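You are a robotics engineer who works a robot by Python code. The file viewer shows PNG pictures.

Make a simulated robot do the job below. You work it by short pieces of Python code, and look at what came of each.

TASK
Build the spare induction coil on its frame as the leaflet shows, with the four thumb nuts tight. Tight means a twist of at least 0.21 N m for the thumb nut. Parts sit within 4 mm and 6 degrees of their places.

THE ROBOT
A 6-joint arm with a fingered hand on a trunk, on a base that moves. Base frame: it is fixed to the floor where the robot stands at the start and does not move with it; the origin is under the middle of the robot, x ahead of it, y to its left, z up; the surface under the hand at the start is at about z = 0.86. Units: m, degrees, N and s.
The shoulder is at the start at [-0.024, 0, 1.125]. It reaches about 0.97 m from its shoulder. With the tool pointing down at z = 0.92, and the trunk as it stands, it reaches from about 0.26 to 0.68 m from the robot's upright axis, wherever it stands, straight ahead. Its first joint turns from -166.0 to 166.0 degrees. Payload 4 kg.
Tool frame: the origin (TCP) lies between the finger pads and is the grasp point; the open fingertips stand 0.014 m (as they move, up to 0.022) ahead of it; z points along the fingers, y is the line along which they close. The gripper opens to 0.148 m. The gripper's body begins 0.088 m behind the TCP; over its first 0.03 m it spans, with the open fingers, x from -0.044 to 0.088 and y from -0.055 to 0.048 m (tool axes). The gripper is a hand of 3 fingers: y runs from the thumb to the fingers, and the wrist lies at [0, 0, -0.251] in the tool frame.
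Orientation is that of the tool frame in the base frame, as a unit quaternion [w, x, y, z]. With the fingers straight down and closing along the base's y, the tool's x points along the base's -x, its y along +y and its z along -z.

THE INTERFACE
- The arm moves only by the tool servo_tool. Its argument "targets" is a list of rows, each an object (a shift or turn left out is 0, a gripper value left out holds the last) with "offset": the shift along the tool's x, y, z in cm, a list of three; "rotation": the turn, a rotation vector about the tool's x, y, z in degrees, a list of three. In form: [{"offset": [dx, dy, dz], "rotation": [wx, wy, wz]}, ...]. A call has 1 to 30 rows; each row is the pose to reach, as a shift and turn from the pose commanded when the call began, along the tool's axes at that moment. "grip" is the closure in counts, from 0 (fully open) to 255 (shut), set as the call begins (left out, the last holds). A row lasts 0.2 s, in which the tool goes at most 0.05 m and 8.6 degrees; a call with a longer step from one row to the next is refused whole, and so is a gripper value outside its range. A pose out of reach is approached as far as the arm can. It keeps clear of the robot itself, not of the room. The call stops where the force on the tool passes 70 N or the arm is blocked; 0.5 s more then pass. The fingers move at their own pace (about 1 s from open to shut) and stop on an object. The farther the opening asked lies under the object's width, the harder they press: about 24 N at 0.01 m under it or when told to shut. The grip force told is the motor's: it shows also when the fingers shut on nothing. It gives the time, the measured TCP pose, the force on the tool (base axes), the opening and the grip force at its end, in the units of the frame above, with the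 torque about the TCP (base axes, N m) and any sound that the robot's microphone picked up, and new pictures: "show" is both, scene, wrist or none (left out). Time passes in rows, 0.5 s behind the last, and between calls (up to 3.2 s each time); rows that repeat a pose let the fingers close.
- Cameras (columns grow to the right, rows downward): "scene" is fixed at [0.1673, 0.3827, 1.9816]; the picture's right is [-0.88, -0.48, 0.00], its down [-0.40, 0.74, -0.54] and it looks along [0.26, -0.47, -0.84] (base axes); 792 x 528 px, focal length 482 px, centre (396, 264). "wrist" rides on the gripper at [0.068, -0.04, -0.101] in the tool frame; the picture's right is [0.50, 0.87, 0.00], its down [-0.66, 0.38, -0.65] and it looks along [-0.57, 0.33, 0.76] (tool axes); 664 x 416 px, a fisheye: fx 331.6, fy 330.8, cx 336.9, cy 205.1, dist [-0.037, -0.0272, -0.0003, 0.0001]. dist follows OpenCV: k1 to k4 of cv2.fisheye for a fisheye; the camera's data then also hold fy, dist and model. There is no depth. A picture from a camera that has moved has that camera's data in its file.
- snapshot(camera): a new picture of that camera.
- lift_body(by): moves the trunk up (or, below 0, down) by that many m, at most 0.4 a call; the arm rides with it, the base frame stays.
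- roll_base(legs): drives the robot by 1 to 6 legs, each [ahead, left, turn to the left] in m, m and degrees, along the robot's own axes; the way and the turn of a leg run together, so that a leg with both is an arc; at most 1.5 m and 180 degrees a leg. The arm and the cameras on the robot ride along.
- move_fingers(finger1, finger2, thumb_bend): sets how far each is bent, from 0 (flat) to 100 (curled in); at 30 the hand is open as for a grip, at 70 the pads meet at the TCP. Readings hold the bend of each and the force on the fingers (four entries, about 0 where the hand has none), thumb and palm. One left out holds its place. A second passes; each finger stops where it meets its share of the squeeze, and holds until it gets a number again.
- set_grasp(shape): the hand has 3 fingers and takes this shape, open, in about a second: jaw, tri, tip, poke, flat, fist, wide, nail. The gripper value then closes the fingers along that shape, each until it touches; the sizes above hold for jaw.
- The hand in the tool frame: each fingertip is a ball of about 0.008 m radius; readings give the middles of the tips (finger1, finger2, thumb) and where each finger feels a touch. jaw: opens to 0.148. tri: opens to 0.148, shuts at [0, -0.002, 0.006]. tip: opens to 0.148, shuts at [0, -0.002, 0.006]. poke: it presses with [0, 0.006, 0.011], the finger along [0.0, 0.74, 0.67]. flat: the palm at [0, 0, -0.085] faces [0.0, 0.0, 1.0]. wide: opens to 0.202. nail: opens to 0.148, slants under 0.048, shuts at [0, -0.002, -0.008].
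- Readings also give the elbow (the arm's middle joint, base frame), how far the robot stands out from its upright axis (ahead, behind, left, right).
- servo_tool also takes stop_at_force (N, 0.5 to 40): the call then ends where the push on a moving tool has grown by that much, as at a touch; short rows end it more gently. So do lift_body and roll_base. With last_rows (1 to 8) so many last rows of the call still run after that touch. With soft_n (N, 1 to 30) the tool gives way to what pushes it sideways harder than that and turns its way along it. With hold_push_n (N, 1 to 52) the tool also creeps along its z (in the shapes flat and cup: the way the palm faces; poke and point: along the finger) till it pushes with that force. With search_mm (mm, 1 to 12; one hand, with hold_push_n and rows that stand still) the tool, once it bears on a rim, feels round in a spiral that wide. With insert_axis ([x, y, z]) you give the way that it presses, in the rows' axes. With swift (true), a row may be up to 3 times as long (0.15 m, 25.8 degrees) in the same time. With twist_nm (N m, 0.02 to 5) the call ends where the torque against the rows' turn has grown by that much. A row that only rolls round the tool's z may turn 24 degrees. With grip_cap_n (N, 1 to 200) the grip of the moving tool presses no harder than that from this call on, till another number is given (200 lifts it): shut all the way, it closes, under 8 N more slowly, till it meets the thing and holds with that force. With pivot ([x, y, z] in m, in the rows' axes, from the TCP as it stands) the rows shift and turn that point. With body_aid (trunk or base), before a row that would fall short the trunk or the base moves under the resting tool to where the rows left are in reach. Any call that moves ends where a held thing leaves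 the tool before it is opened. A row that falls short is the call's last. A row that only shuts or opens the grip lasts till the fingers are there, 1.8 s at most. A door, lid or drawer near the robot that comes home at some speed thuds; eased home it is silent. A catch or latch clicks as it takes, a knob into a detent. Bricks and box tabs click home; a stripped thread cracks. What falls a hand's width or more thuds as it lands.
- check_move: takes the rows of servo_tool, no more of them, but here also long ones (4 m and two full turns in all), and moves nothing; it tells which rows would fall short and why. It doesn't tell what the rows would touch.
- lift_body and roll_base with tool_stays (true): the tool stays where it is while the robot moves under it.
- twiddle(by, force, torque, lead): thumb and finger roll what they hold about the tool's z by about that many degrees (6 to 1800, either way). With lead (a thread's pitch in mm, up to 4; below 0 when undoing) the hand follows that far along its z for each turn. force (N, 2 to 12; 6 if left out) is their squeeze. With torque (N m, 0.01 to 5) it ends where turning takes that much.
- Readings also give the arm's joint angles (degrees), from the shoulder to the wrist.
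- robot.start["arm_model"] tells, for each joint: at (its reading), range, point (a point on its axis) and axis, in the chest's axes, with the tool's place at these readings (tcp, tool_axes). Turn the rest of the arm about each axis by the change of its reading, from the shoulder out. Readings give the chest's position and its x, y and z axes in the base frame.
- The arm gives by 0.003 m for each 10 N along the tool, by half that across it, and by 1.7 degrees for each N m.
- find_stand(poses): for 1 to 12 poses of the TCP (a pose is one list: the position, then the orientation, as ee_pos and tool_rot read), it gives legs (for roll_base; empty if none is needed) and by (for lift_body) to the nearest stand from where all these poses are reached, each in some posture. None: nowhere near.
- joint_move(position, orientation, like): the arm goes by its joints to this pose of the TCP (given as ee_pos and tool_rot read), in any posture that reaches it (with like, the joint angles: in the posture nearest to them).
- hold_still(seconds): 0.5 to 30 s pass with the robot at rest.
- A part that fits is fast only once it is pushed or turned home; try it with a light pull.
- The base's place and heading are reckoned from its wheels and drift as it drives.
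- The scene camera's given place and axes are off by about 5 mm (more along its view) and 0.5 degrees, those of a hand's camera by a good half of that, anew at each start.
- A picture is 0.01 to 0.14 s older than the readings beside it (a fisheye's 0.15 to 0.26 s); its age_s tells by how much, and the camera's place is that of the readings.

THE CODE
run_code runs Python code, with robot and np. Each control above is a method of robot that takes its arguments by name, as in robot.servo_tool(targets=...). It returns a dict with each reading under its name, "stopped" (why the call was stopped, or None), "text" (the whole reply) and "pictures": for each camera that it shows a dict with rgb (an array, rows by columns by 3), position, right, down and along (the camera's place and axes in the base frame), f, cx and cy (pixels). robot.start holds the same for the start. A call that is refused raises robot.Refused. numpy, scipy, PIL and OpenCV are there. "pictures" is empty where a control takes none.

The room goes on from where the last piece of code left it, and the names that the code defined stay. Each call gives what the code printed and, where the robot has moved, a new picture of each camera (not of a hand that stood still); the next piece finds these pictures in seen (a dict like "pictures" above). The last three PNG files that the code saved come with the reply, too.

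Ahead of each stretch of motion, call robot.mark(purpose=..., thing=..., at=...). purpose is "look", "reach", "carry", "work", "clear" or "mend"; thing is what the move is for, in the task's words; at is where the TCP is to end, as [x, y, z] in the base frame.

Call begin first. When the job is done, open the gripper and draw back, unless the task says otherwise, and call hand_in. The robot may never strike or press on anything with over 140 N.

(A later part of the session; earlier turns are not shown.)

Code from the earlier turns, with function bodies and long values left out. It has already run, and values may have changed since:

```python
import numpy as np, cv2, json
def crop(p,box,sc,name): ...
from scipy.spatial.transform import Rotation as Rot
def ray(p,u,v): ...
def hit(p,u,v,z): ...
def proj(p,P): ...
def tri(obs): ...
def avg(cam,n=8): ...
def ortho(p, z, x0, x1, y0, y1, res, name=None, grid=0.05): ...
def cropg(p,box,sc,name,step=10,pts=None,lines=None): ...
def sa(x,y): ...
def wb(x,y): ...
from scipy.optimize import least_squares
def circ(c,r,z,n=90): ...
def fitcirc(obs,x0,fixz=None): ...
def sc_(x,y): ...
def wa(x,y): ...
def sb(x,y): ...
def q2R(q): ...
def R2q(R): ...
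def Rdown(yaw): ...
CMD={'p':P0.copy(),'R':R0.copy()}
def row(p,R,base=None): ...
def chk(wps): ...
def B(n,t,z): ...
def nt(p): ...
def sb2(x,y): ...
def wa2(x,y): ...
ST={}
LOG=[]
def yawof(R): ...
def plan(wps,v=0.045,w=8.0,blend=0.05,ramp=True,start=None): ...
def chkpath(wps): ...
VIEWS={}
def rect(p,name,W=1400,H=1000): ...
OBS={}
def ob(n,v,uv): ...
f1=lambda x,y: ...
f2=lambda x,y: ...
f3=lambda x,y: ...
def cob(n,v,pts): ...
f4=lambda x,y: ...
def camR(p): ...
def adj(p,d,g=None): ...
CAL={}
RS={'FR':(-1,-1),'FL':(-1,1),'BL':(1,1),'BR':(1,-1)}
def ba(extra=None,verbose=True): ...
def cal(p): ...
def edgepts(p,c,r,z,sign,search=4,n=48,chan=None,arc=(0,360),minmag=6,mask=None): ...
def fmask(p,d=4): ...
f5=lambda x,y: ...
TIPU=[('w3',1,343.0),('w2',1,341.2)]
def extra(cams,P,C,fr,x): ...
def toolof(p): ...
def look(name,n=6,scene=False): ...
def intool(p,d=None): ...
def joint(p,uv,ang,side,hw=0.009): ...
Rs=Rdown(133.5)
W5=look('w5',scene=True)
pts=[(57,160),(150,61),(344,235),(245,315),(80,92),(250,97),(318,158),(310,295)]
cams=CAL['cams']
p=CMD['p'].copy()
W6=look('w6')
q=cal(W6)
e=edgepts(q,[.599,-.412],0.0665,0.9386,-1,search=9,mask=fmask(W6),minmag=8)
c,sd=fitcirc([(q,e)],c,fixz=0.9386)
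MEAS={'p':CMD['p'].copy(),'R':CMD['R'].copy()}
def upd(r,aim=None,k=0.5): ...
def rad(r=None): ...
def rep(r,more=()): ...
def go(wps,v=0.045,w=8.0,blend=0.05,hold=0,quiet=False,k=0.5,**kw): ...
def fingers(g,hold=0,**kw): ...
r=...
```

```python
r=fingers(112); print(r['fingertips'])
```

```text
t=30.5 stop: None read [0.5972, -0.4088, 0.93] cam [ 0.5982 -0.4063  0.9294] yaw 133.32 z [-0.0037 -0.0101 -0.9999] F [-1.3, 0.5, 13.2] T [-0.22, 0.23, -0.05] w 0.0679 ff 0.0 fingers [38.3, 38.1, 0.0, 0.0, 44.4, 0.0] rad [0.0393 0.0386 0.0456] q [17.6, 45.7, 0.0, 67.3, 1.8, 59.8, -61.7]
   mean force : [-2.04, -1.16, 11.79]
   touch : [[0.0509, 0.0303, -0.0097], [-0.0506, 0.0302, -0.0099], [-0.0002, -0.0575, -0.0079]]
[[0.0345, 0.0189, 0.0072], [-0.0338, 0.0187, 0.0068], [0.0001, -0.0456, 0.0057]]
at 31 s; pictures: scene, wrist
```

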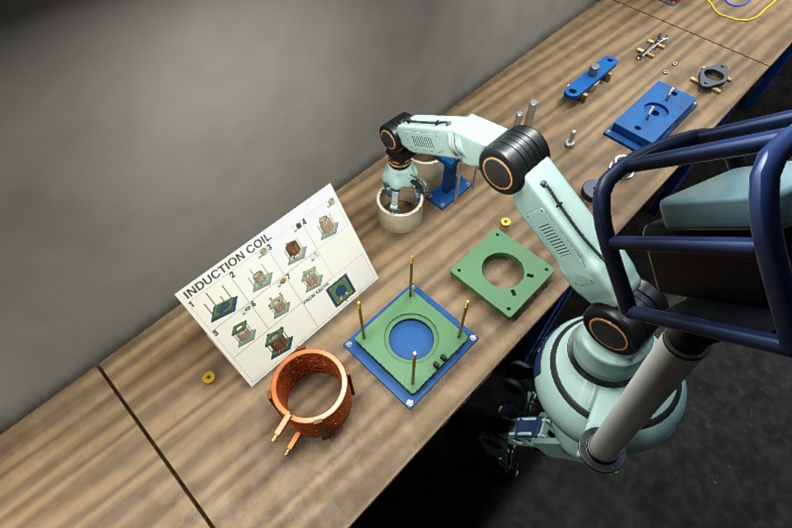

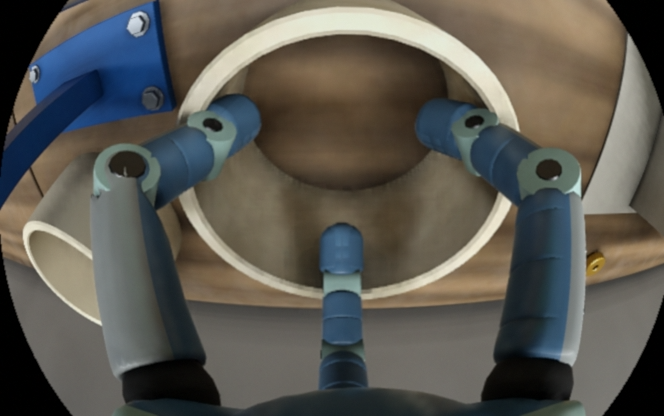

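```python
robot.mark(purpose='carry',thing='first sleeve',at=[0.381,-0.064,0.95])
r=go([([0.5974,-0.408,0.942],Rs)],v=0.006,grip=128,hold=3,k=0.3); print(r['fingertips'])
W7=look('w7',scene=True); q=cal(W7)
def fitrim(q,c,z,r0=0.0666,search=8,sign=-1,**kw):
    for sr in (search,3):
        e=edgepts(q,c,r0,z,sign,search=sr,mask=fmask(q),**kw)
        f=lambda x:[np.hypot(*(hit(q,u,v,x[2])[:2]-x[:2]))-r0 for u,v in e]
        o=least_squares(f,[c[0],c[1],z],loss='soft_l1',f_scale=0.0003); c=o.x[:2]; z=o.x[2]
    return np.round(o.x,4),round(np.median(np.abs(o.fun))*1e3,2),len(e)
o=fitrim(q,MEAS['p'][:2],MEAS['p'][2]+0.009); print(o)
cropg(q,(0,0,664,416),2,'a.png',step=50,lines=[circ(o[0],0.0666,o[0][2])]);
```

```text
t=33.8 stop: stopped in row 7: the held thing left the tool; the commanded pose is now the measured one read [0.5964, -0.4082, 0.9439] cam [ 0.5979 -0.4075  0.9426] yaw 133.43 z [ 8.0e-04 -1.6e-03 -1.0e+00] F [0.0, 0.5, -0.1] T [0.02, 0.02, 0.03] w 0.0732 ff 0.0 fingers [0.0, 0.0, 0.1, 0.1, 0.0, 0.0] rad [0.0431 0.0434 0.0456] q [17.8, 44.3, 0.0, 67.5, 2.6, 60.8, -62.3]
   mean force : [-0.54, -0.04, -0.42]
   stopped in row 7 : the held thing left the tool; the commanded pose is now the measured one
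[[0.0371, 0.022, 0.006], [-0.0373, 0.0222, 0.0061], [0.0001, -0.0456, 0.0057]]
(array([ 0.6013, -0.4068,  0.9522]), np.float64(0.61), 10)
at 34 s; pictures: scene, wrist, a.png
```

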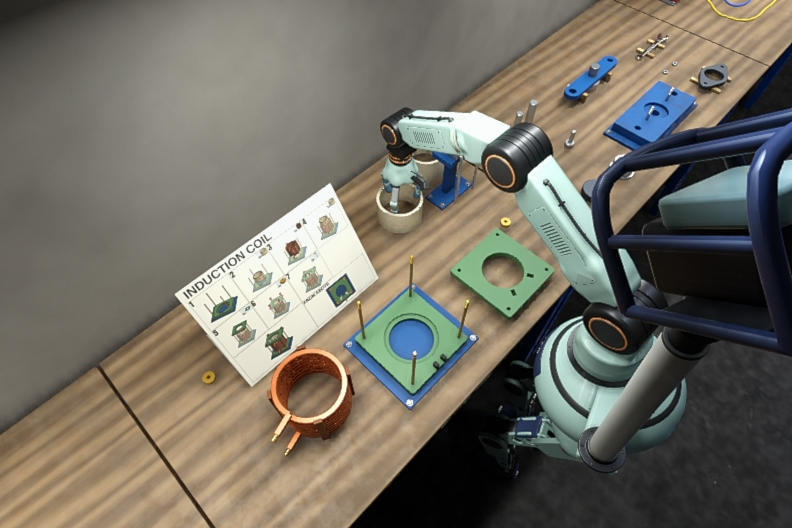

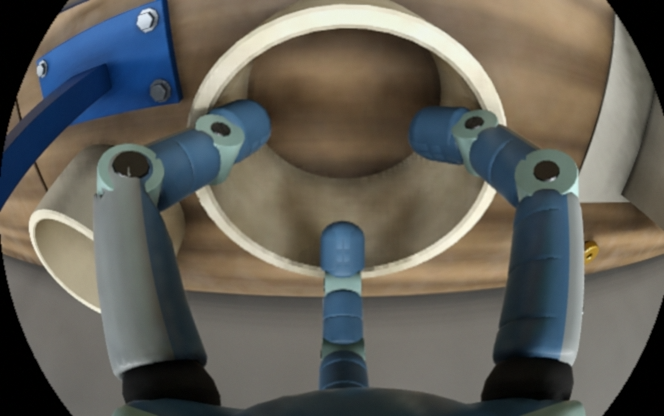

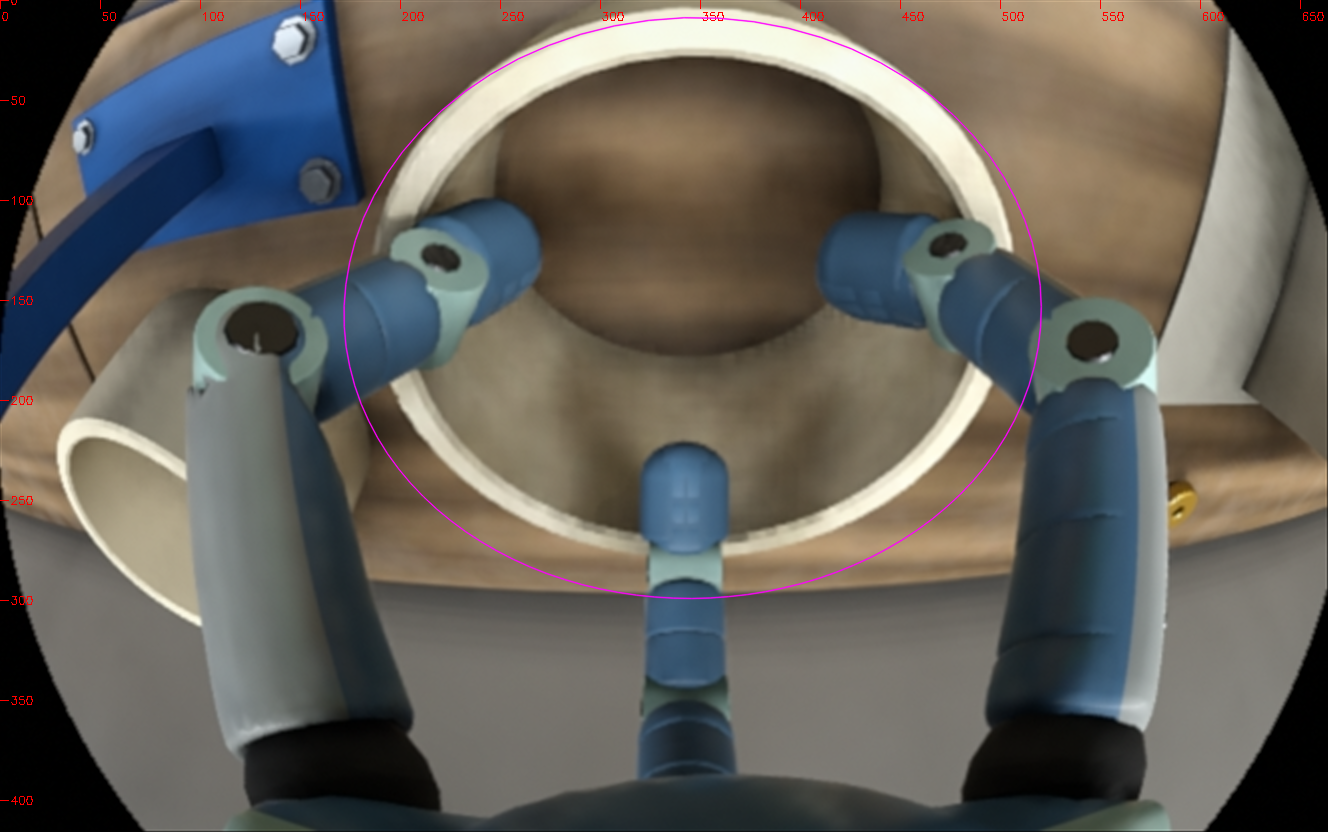

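```python
o=fitrim(q,MEAS['p'][:2],0.9386); print(o); c=o[0]
robot.mark(purpose='mend',thing='first sleeve',at=[float(c[0]),float(c[1]),0.93])
r=go([([c[0],c[1],0.962],Rs)],v=0.02,quiet=True)
r=fingers(0)
W8=look('w8'); q=cal(W8); o=fitrim(q,c[:2],0.9386); print(o)
cropg(q,(0,0,664,416),2,'a.png',step=50,lines=[circ(o[0],0.0666,o[0][2])]);
```

```text
(array([ 0.6012, -0.4066,  0.9392]), np.float64(0.06), 35)
t=35.6 stop: None read [0.6007, -0.4063, 0.9627] cam [ 0.6009 -0.4072  0.9621] yaw 133.45 z [ 9.0e-04 -1.2e-03 -1.0e+00] F [0.3, -1.1, -1.2] T [0.03, 0.03, -0.01] w 0.1477 ff 0.0 fingers [0.0, 0.0, 0.0, 0.1, 0.0, 0.0] rad [0.0818 0.0809 0.0814] q [17.8, 43.5, 0.0, 65.6, 2.5, 63.5, -62.1]
   mean force : [-0.06, -0.2, 0.02]
(array([ 0.6006, -0.407 ,  0.9388]), np.float64(0.06), 43)
at 36 s; pictures: scene, wrist, a.png
```

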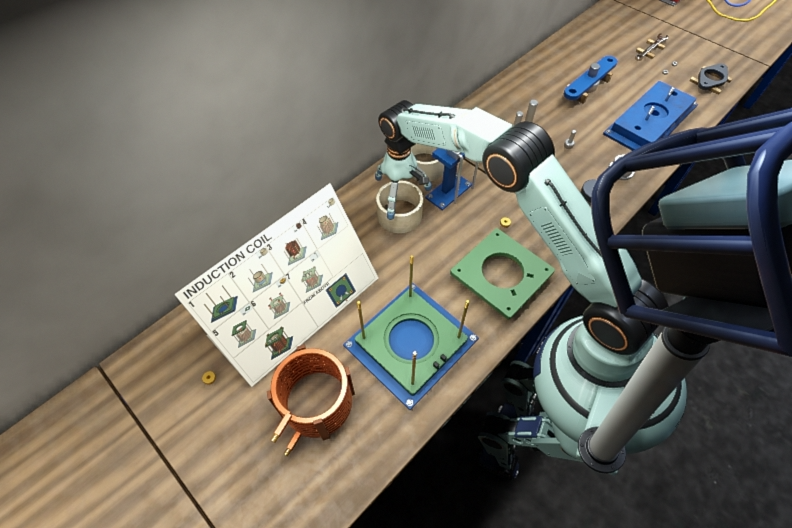

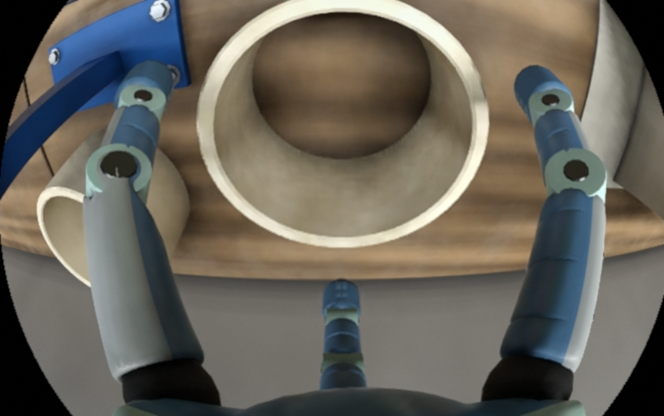

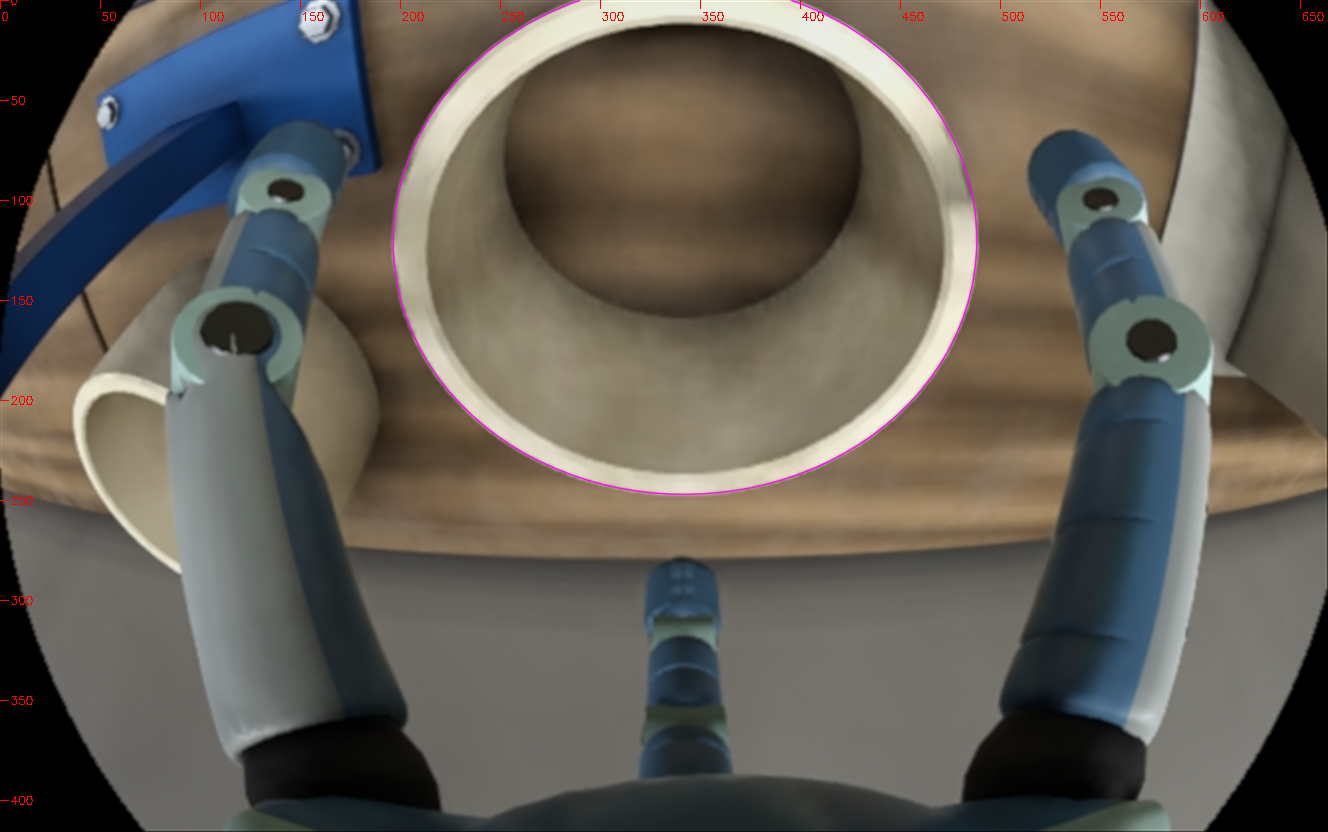

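```python
c=o[0]
r=go([([c[0],c[1],0.9305],Rs)],v=0.012)
if max(r['finger forces'])<2: r=fingers(255); print(r['fingertips'])
```

```text
t=36.7 stop: None read [0.5984, -0.4061, 0.93] cam [ 0.5995 -0.4054  0.9302] yaw 133.49 z [ 4.0e-04 -1.1e-03 -1.0e+00] F [0.6, 0.1, -0.6] T [0.0, -0.01, 0.0] w 0.1477 ff 0.2 fingers [0.1, 0.1, 0.0, 0.1, 0.0, 0.0] rad [0.0818 0.0809 0.0814] q [17.7, 45.6, 0.0, 67.4, 2.6, 59.7, -62.2]
t=38.4 stop: None read [0.5985, -0.4062, 0.9303] cam [ 0.5996 -0.4056  0.9305] yaw 133.47 z [ 1.0e-04 -2.1e-03 -1.0e+00] F [-0.3, -0.5, 0.1] T [-0.03, 0.05, -0.02] w 0.1255 ff 24.1 fingers [21.7, 22.0, 0.1, 0.0, 22.1, 0.0] rad [0.0712 0.0692 0.0702] q [17.7, 45.6, 0.0, 67.4, 2.5, 59.8, -62.1]
   mean force : [0.2, 0.02, -0.16]
   touch : [[0.0571, 0.0327, 0.0058], [-0.0555, 0.0323, 0.0057], [0.0002, -0.0653, 0.0018]]
[[0.0616, 0.0358, 0.0061], [-0.0599, 0.0347, 0.0061], [0.0005, -0.0702, 0.0075]]
at 38 s; pictures: scene, wrist
```

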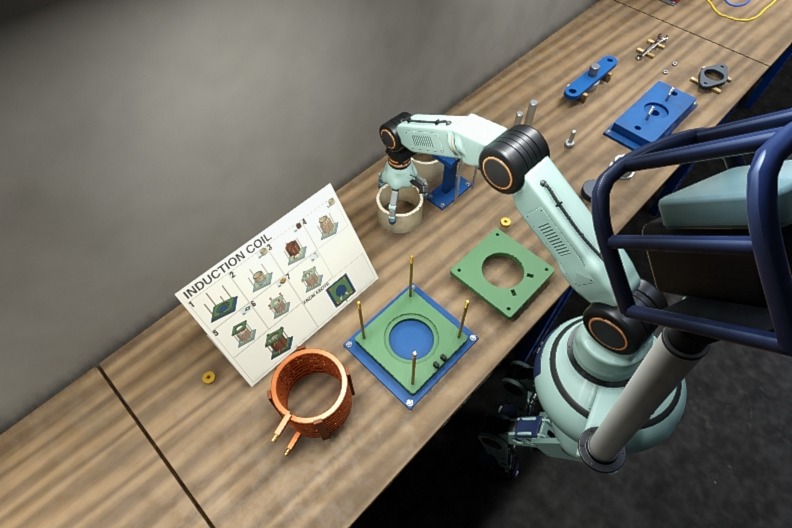

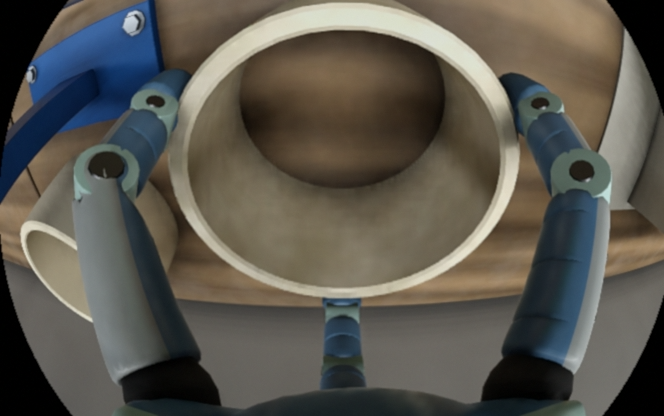

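```python
W9=look('w9'); q=intool(W9); 
# rim of the held sleeve in tool axes
def fitrimT(p,c,z,r0=0.0666,**kw):
    q=intool(p); return fitrim(q,c,z,r0,**kw)
print('rim in tool',fitrimT(W9,[0,0],-0.008))
robot.mark(purpose='carry',thing='first sleeve',at=[0.381,-0.064,0.953])
r=go([([0.598,-0.40,0.955],Rs),([0.585,-0.365,1.03],Rs),([0.52,-0.28,1.175],Rs),([0.381,-0.0643,1.175],Rs),([0.381,-0.0643,1.13],Rs)],v=0.04,blend=0.04); print(r['fingertips'])
W10=look('w10',scene=True); print('rim in tool',fitrimT(W10,[0,0],-0.008))
fr=CAL['fr']
def framelines(fr):
    c,s_=np.cos(fr[2]),np.sin(fr[2]); L=[circ(fr,0.056,fr[4]-0.005),circ(fr,0.0675,fr[4])]
    for k,(a,b) in RS.items():
        xy=fr[:2]+fr[3]*np.array([c*a-s_*b,s_*a+c*b]); L.append(np.array([np.r_[xy,z] for z in np.linspace(fr[4],fr[5],12)]))
    return L
cropg(cal(W10),(0,0,664,416),2,'a.png',step=50,lines=framelines(fr));
```

```text
rim in tool (array([-0.0009,  0.0009, -0.0098]), np.float64(0.08), 38)
t=42.1 stop: None read [0.379, -0.0652, 1.1309] cam [ 0.38   -0.0663  1.131 ] yaw 133.37 z [ 6.0e-04 -1.8e-03 -1.0e+00] F [0.1, 1.0, -5.8] T [-0.02, -0.01, 0.01] w 0.1252 ff 23.8 fingers [21.5, 21.6, 0.0, 0.1, 24.4, 0.0] rad [0.0707 0.069  0.0705] q [-23.1, 0.8, 0.0, 106.8, -3.4, 65.5, -18.9]
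   touch : [[0.0563, 0.0324, 0.0061], [-0.0556, 0.0316, 0.0058], [-0.0002, -0.066, 0.0016]]
[[0.0615, 0.0349, 0.0063], [-0.06, 0.0341, 0.0061], [0.0, -0.0705, 0.0053]]
rim in tool (array([-0.001 ,  0.0006, -0.0092]), np.float64(0.09), 31)
at 42 s; pictures: scene, wrist, a.png
```

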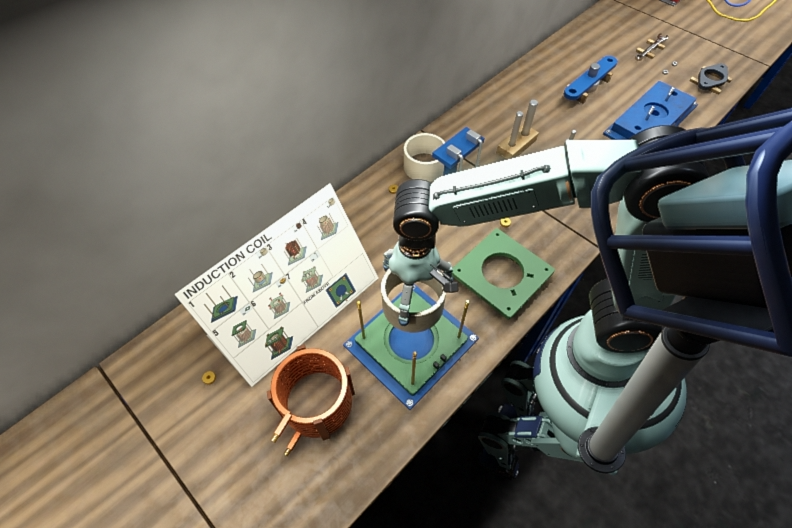

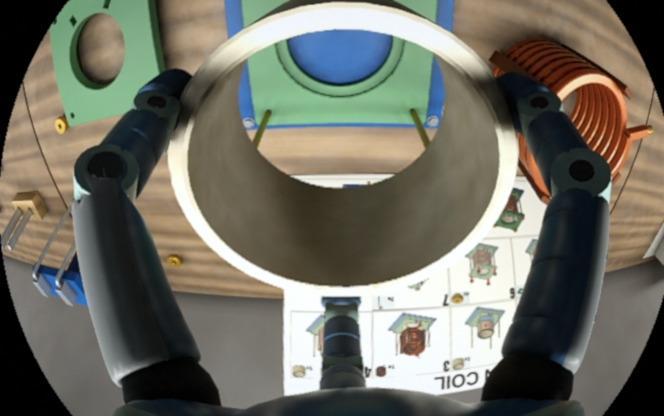

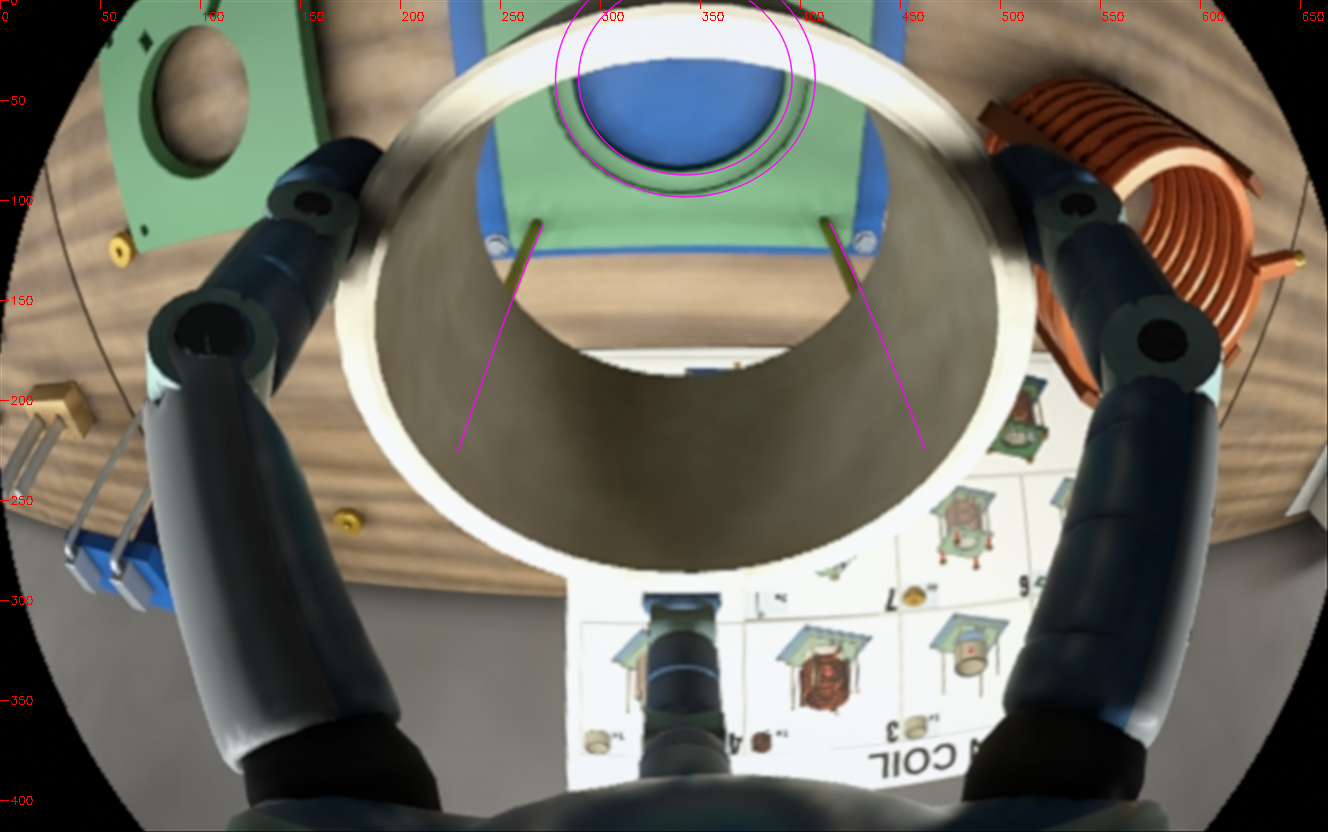

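```python
cropg(W10,(230,20,450,160),5.5,'a.png'); cropg(W10,(20,0,200,280),4,'b.png'); rect(cal(W10),'c.png');
```

```text
at 42 s; pictures: a.png, b.png, c.png
```

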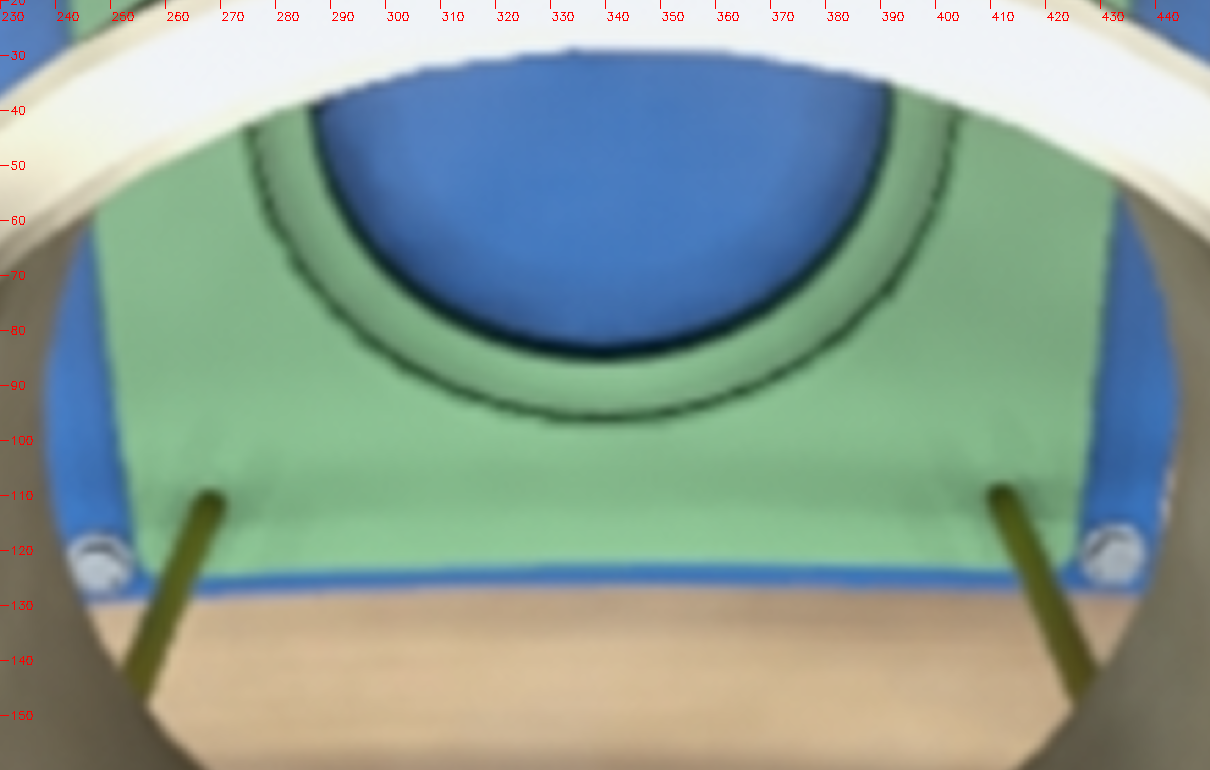

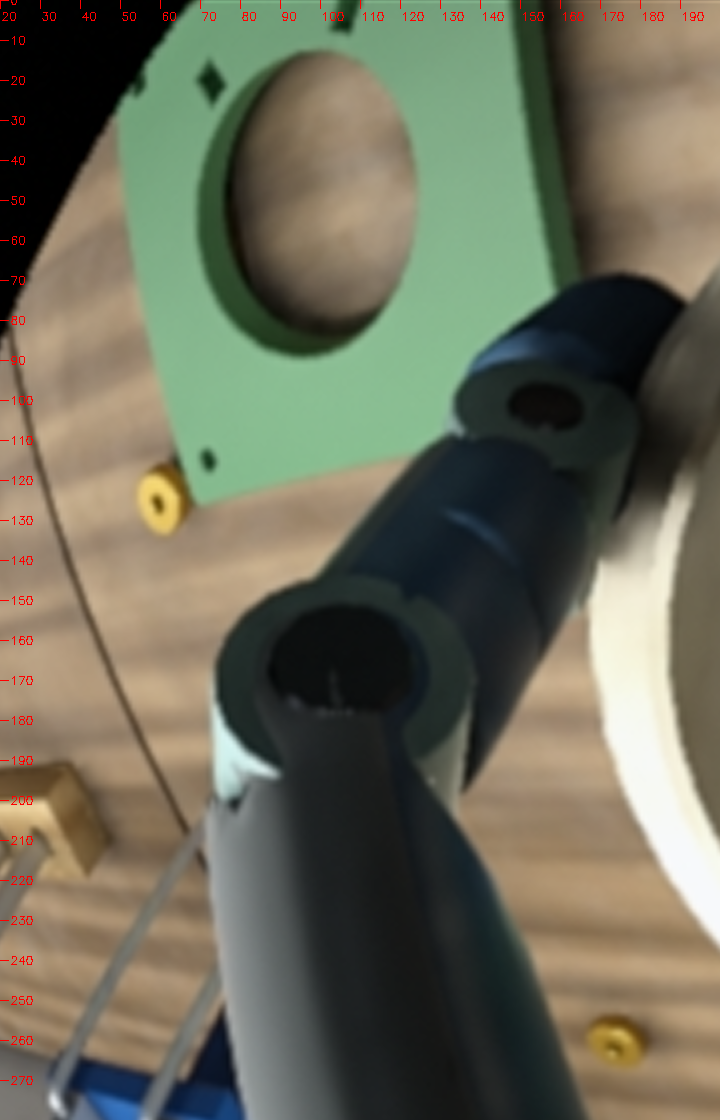

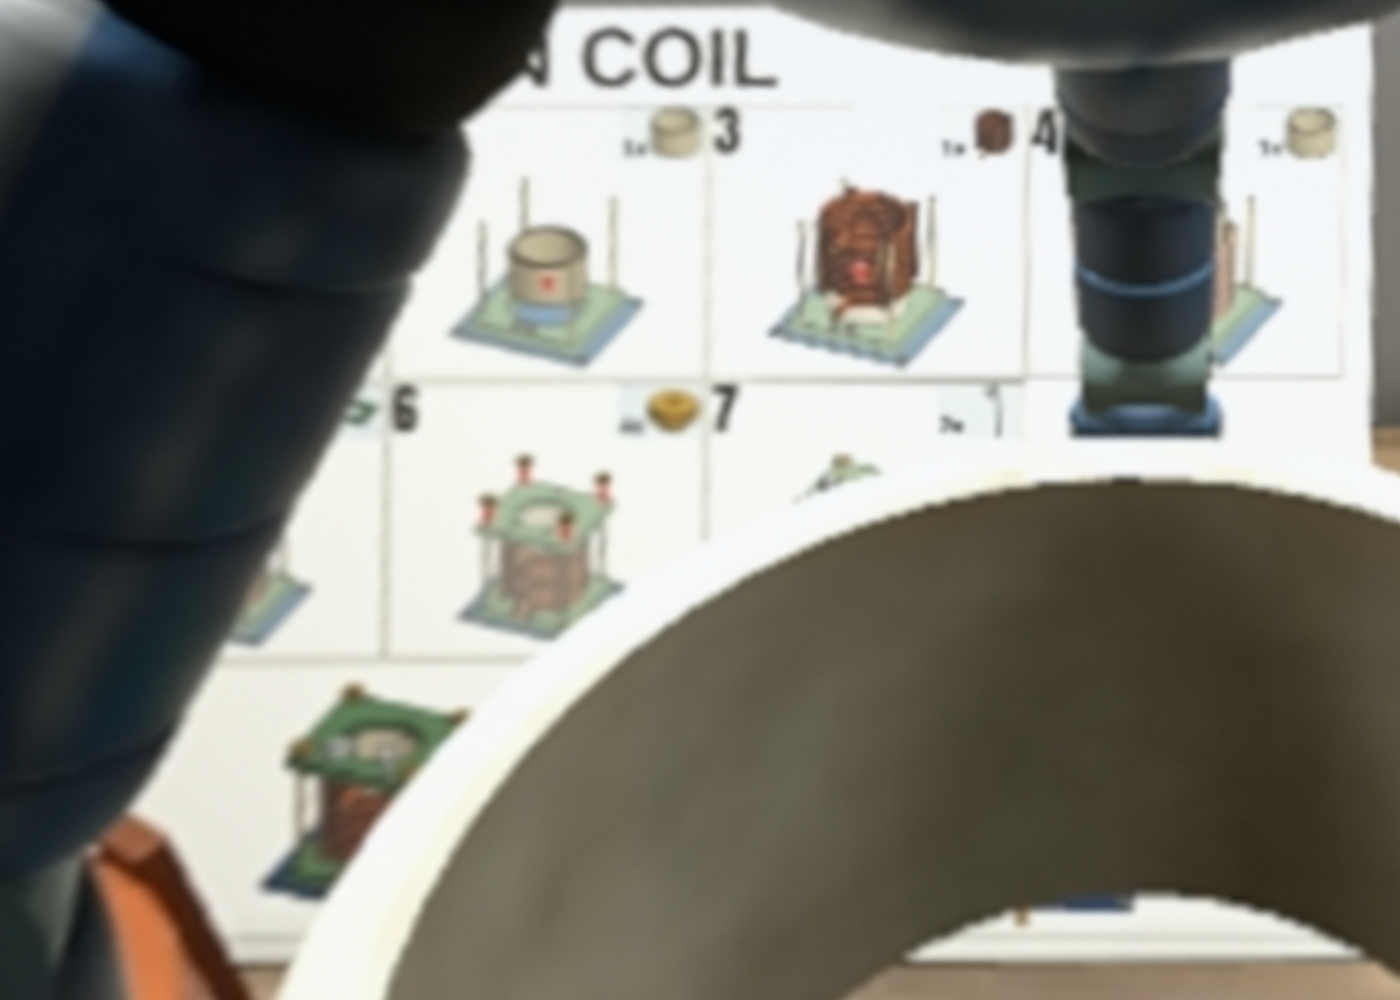

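```python
g=lambda x,y:(230+x/5.5,20+y/5.5); h=lambda x,y:(20+x/4,y/4)
for k,uv in dict(rodBR_bot=g(209,504),rodBL_bot=g(1002,498),screwBR=g(100,566),screwBL=g(1113,555),plateBR=h(208,461),nutA=h(157,503),nutB=h(615,1045)).items(): ob(k,'w10',uv)
cob('hole','w10',[g(*q) for q in [(309,110),(360,245),(470,335),(600,363),(740,330),(850,230),(896,100)]])
for k in ('nutC',): OBS[k].pop('w0',None)
HELD=[]
def extra(cams,P,C,fr,x):
    o=[]
    for v,i,u in TIPU:
        p=VIEWS[v]; o.append([(proj(adj(p,x[:6]),p['tp']+p['tR']@p['tips'][i])[0]-u)/0.8])
    for v,pts,cen in HELD:
        q=intool(VIEWS[v],x[:6]); r0=C['s1o'][2]
        D=np.array([ray(q,*uv) for uv in pts]); best=None
        def res(z): H=q['position']+D*((z-q['position'][2])/D[:,2:]); return np.hypot(*(H[:,:2]-cen).T)-r0
        z=-0.009
        for _ in range(3): e=res(z); J=(res(z+1e-4)-e)/1e-4; z-=J@e/(J@J)
        o.append(res(z)/0.0012)
    return o
c=fitrimT(W10,[0,0],-0.009)[0]; HELD.append(('w10',edgepts(intool(W10),c,0.0666,c[2],-1,search=3,n=16,mask=fmask(W10)),np.array([0.0008,-0.0005])))
ba(extra)
print('rim in tool',fitrimT(W10,[0,0],-0.009))
```

```text
cost 50.4 n 366 wrist d mm [-2.7  3.3  2.2] +- [0.4 2.6 3. ] deg [-0.16  0.05 -0.27] scene [ 2.5 -3.8  2.9] [ 0.15 -0.49 -0.1 ] stand [[-0.0007 -0.0002 -0.0002]]
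frame [ 0.3791 -0.0656 -0.2717  0.0822  0.8904  1.075 ] deg -15.57 +- [1.  0.7 2.4 0.2 4.1 4. ]
screwFR [ 0.2484 -0.1474  0.8705]
screwFL [0.3098 0.0728 0.8712]
screwBR [ 0.4489 -0.2036  0.8717]
pegR [ 0.287  -0.0534  0.9041]
pegL [ 0.2942 -0.029   0.9045]
plateBL [ 0.3589 -0.2967  0.8936]
plateBR [ 0.315  -0.4546  0.8934]
plateFL [ 0.2005 -0.2528  0.894 ]
nutA [ 0.3146 -0.5232  0.8757]
nutB [ 0.6604 -0.4795  0.875 ]
screwBL [0.5104 0.0168 0.871 ]
plateFR [ 0.1566 -0.4103  0.8944]
nutC [ 0.803  -0.1916  0.8836]
s1o [ 0.6056 -0.3406  0.0664  0.9391]
hole [ 0.3791 -0.0657  0.0558  0.8832]
{('rodFL_top', 'w0'): [-0.1, -1.0], ('rodBL_top', 'w1'): [0.3, 1.3], ('rodBR_top', 'w1'): [0.3, 1.5], ('hole', 'w1'): [-0.0, 0.0, -0.3, -1.7]}
rim in tool (array([ 0.0001, -0.0001, -0.0093]), np.float64(0.1), 32)
at 42 s; pictures: none, as the robot has not moved
```

```python
fr=CAL['fr']
r=go([([fr[0],fr[1],0.969],Rs)],v=0.035)
W11=look('w11',scene=True); print('rim in tool',fitrimT(W11,[0,0],-0.009))
cropg(cal(W11),(190,0,500,210),4,'a.png',step=20,lines=framelines(fr));
```

```text
t=43.8 stop: None read [0.3801, -0.064, 0.9701] cam [ 0.3802 -0.0626  0.9694] yaw 133.40 z [ 0.0025 -0.0019 -1.    ] F [-0.7, 0.0, -5.7] T [0.03, 0.0, -0.02] w 0.1251 ff 24.1 fingers [21.1, 21.4, 0.0, 0.0, 25.1, 0.1] rad [0.0698 0.069  0.0718] q [-22.2, 13.8, 0.0, 119.1, -4.6, 40.1, -17.7]
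   touch : [[0.0571, 0.0312, 0.0056], [-0.0565, 0.0313, 0.0063], [0.0006, -0.0672, 0.001]]
rim in tool (array([ 0.0001, -0.001 , -0.0091]), np.float64(0.12), 28)
at 44 s; pictures: scene, wrist, a.png
```

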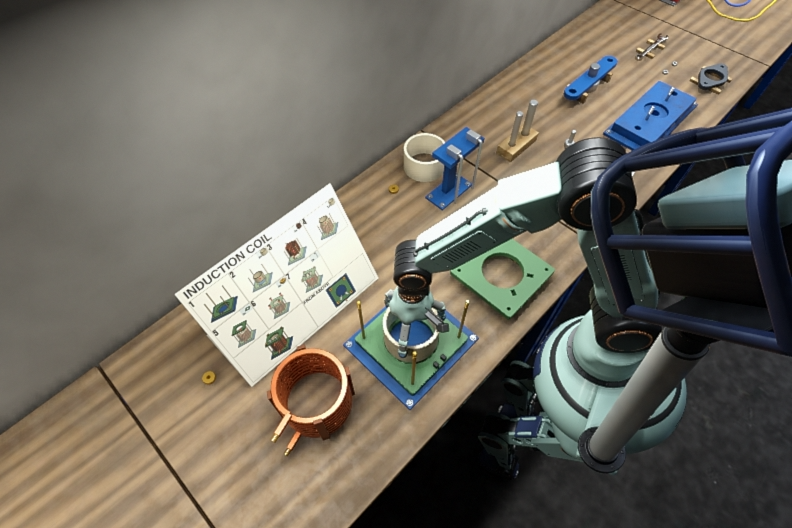

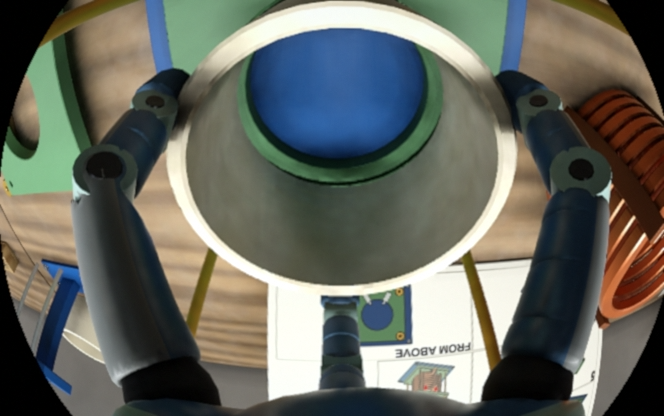

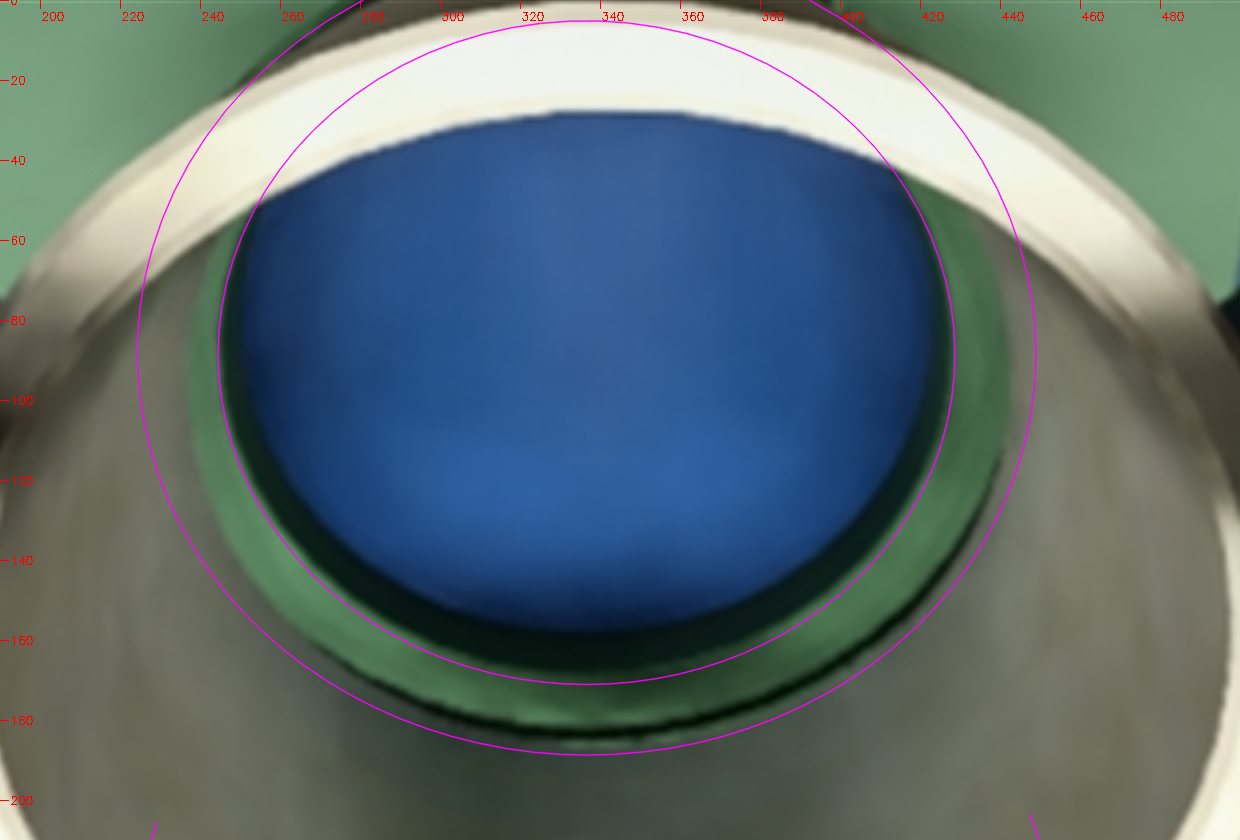

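```python
def fitpts(q,pts,x0,r0=None,z0=None):
    def f(x):
        r_=x[2] if r0 is None else r0; z=x[3] if z0 is None else z0
        return [np.hypot(*(hit(q,u,v,z)[:2]-x[:2]))-r_ for u,v in pts]
    o=least_squares(f,x0,loss='soft_l1',f_scale=0.0003); x=o.x.copy()
    if r0 is not None: x[2]=r0
    if z0 is not None: x[3]=z0
    return np.round(x,4),round(np.median(np.abs(o.fun))*1e3,2),len(pts)
q=cal(W11)
e=edgepts(q,fr,0.0558,0.883,+1,search=5,arc=(-125,95),n=30,chan=(0,1,0),minmag=3); cob('hole','w11',e[::2]); print(len(e))
ba(extra,False); fr=CAL['fr']; print('hole',CAL['C']['hole'])
q=cal(W11); print('hole in this view',fitpts(q,e,[.379,-.065,.056,.883],r0=CAL['C']['hole'][2]),fitpts(q,e,[.379,-.065,.056,.883],z0=CAL['C']['hole'][3]))
top,_,_=fitrim(q,MEAS['p'][:2],MEAS['p'][2]+0.009); print('top',top)
ei=edgepts(q,top,0.0575,top[2],+1,search=6,mask=fmask(q,1),arc=(-120,90)); ti=fitpts(q,ei,[top[0],top[1],.057,top[2]],z0=top[2]); print('top inner',ti)
g=lambda x,y:(190+x/4,y/4)
eb=[g(*a) for a in [(187,370),(205,500),(270,610),(400,700),(590,748),(780,695),(910,600),(985,490),(1011,370),(997,240),(202,250)]]
print('bottom',fitpts(q,eb,[top[0],top[1],.057,.9],r0=ti[0][2]))
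```

```text
30
cost 52.3 n 387 wrist d mm [-2.7  3.1  2.3] +- [0.4 2.6 3. ] deg [-0.17  0.08 -0.29] scene [ 3.2 -3.6  2.7] [ 0.15 -0.51 -0.13] stand [[-0.0009 -0.0004 -0.0002]]
frame [ 0.3787 -0.0657 -0.271   0.0822  0.8903  1.0749] deg -15.53 +- [0.8 0.5 2.  0.2 4.  3.9]
{('rodFL_top', 'w0'): [-0.0, -1.0], ('rodBL_top', 'w1'): [0.3, 1.3], ('rodBR_top', 'w1'): [0.3, 1.5], ('nutB', 'w10'): [-0.1, 1.0], ('hole', 'w1'): [-0.0, 0.0, -0.4, -1.7]}
hole [ 0.37861677 -0.06567123  0.05592754  0.88313717]
hole in this view (array([ 0.3781, -0.0655,  0.0559,  0.8834]), np.float64(0.06), 30) (array([ 0.3783, -0.0656,  0.056 ,  0.8831]), np.float64(0.06), 30)
top [ 0.3793 -0.0633  0.9784]
top inner (array([ 0.3786, -0.0631,  0.0583,  0.9784]), np.float64(0.07), 48)
bottom (array([ 0.3768, -0.0637,  0.0583,  0.902 ]), np.float64(0.78), 11)
at 44 s; pictures: none, as the robot has not moved
```

```python
def nudge(dp,dyaw=0,v=0.01,**kw):
    R=Rot.from_euler('z',dyaw,degrees=True).as_matrix()@CMD['R']
    return go([(CMD['p']+np.array(dp,float),R)],v=v,k=0,**kw)
tgt=MEAS['p']+[0.0003,-0.0021,0]
r=nudge([0.0003,-0.0021,-0.008])
e=tgt-MEAS['p']; print('left',np.round(e,4))
r=go([(CMD['p']+[e[0]*0.7,e[1]*0.7,-0.002],CMD['R']),(CMD['p']+[e[0]*0.7,e[1]*0.7,-0.018],CMD['R'])],v=0.002,k=0,stop_at_force=5)
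W12=look('w12',scene=True); q=cal(W12)
top,_,_=fitrim(q,MEAS['p'][:2],MEAS['p'][2]+0.009); print('top',top)
cropg(q,(190,0,500,210),4,'a.png',step=20);
```

```text
t=44.4 stop: None read [0.381, -0.0673, 0.9619] cam [ 0.3815 -0.0664  0.9611] yaw 133.41 z [ 0.0021 -0.0031 -1.    ] F [0.3, 0.5, -6.8] T [0.02, -0.04, 0.02] w 0.1251 ff 23.9 fingers [21.1, 21.6, 0.0, 0.1, 25.7, 0.0] rad [0.0693 0.069  0.0718] q [-21.7, 14.8, 0.0, 119.5, -4.6, 38.7, -18.2]
   touch : [[0.0564, 0.0312, 0.0073], [-0.0573, 0.0304, 0.0061], [-0.0005, -0.0669, 0.0007]]
left [-0.0011  0.0016  0.0083]
t=46.4 stop: stopped in row 7: the force on the tool changed by as much as was asked; the commanded pose now lies on the row's line, as far along as the tool got read [0.3789, -0.0659, 0.9548] cam [ 0.3811 -0.0637  0.9528] yaw 133.40 z [ 0.0049  0.0031 -1.    ] F [-0.4, 0.2, -4.7] T [0.03, -0.05, 0.03] w 0.1245 ff 24.2 fingers [20.8, 21.7, 0.0, 0.0, 26.1, 0.0] rad [0.0693 0.069  0.0718] q [-21.7, 15.3, 0.0, 120.3, -4.7, 37.0, -18.0]
   touch : [[0.0572, 0.0308, 0.0068], [-0.0573, 0.0295, 0.0054], [0.0, -0.0677, 0.0001]]
   stopped in row 7 : the force on the tool changed by as much as was asked; the commanded pose now lies on the row's line, as far along as the tool got
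top [ 0.3801 -0.0645  0.962 ]
at 46 s; pictures: scene, wrist, a.png
```

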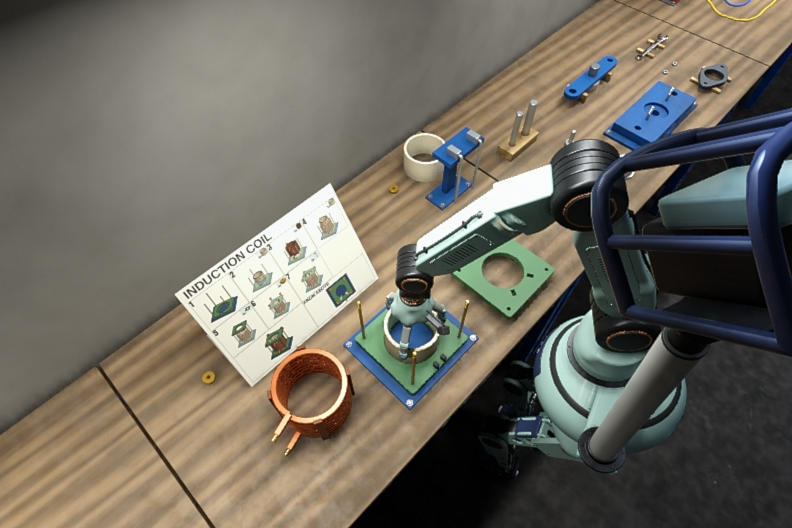

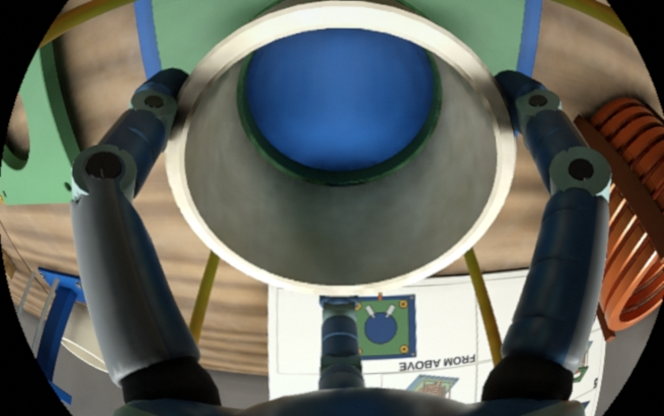

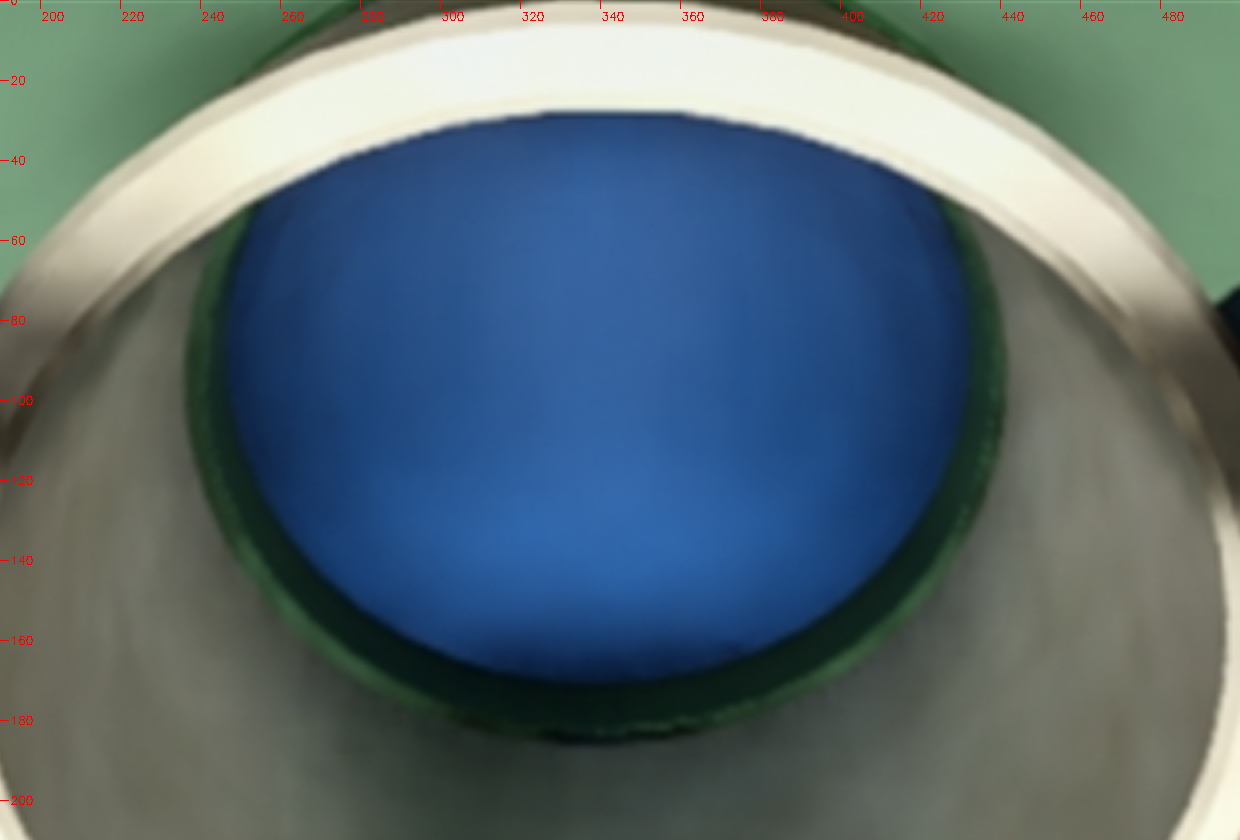

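```python
e=edgepts(q,fr,0.0558,0.883,+1,search=4,arc=(-125,95),n=30,chan=(0,1,0),minmag=2); print('hole in this view',fitpts(q,e,[.379,-.065,.056,.883],r0=0.0559))
r=nudge([0,0,-0.003],hold=2)
W13=look('w13',scene=True); q=cal(W13)
top,_,_=fitrim(q,MEAS['p'][:2],MEAS['p'][2]+0.009); print('top',top)
e=edgepts(q,fr,0.0558,0.883,+1,search=4,arc=(-125,95),n=30,chan=(0,1,0),minmag=2); print('hole in this view',fitpts(q,e,[.379,-.065,.056,.883],r0=0.0559))
cropg(q,(190,0,500,210),4,'a.png',step=20);
```

```text
hole in this view (array([ 0.3759, -0.0641,  0.0559,  0.8872]), np.float64(0.53), 25)
t=47.0 stop: None read [0.379, -0.0658, 0.9544] cam [ 0.3812 -0.0636  0.9524] yaw 133.38 z [ 0.0051  0.0028 -1.    ] F [0.2, -0.1, 3.1] T [0.02, -0.02, -0.02] w 0.1246 ff 24.1 fingers [20.8, 21.2, 0.0, 0.1, 25.7, 0.1] rad [0.0692 0.069  0.0718] q [-21.8, 15.4, 0.0, 120.3, -4.7, 36.9, -18.0]
   mean force : [-0.51, -0.16, 2.14]
   touch : [[0.0568, 0.0309, 0.006], [-0.0574, 0.0304, 0.0065], [0.0, -0.0665, 0.0002]]
top [ 0.38   -0.0646  0.9619]
hole in this view (array([ 0.3752, -0.064 ,  0.0559,  0.8879]), np.float64(0.44), 27)
at 47 s; pictures: scene, wrist, a.png
```

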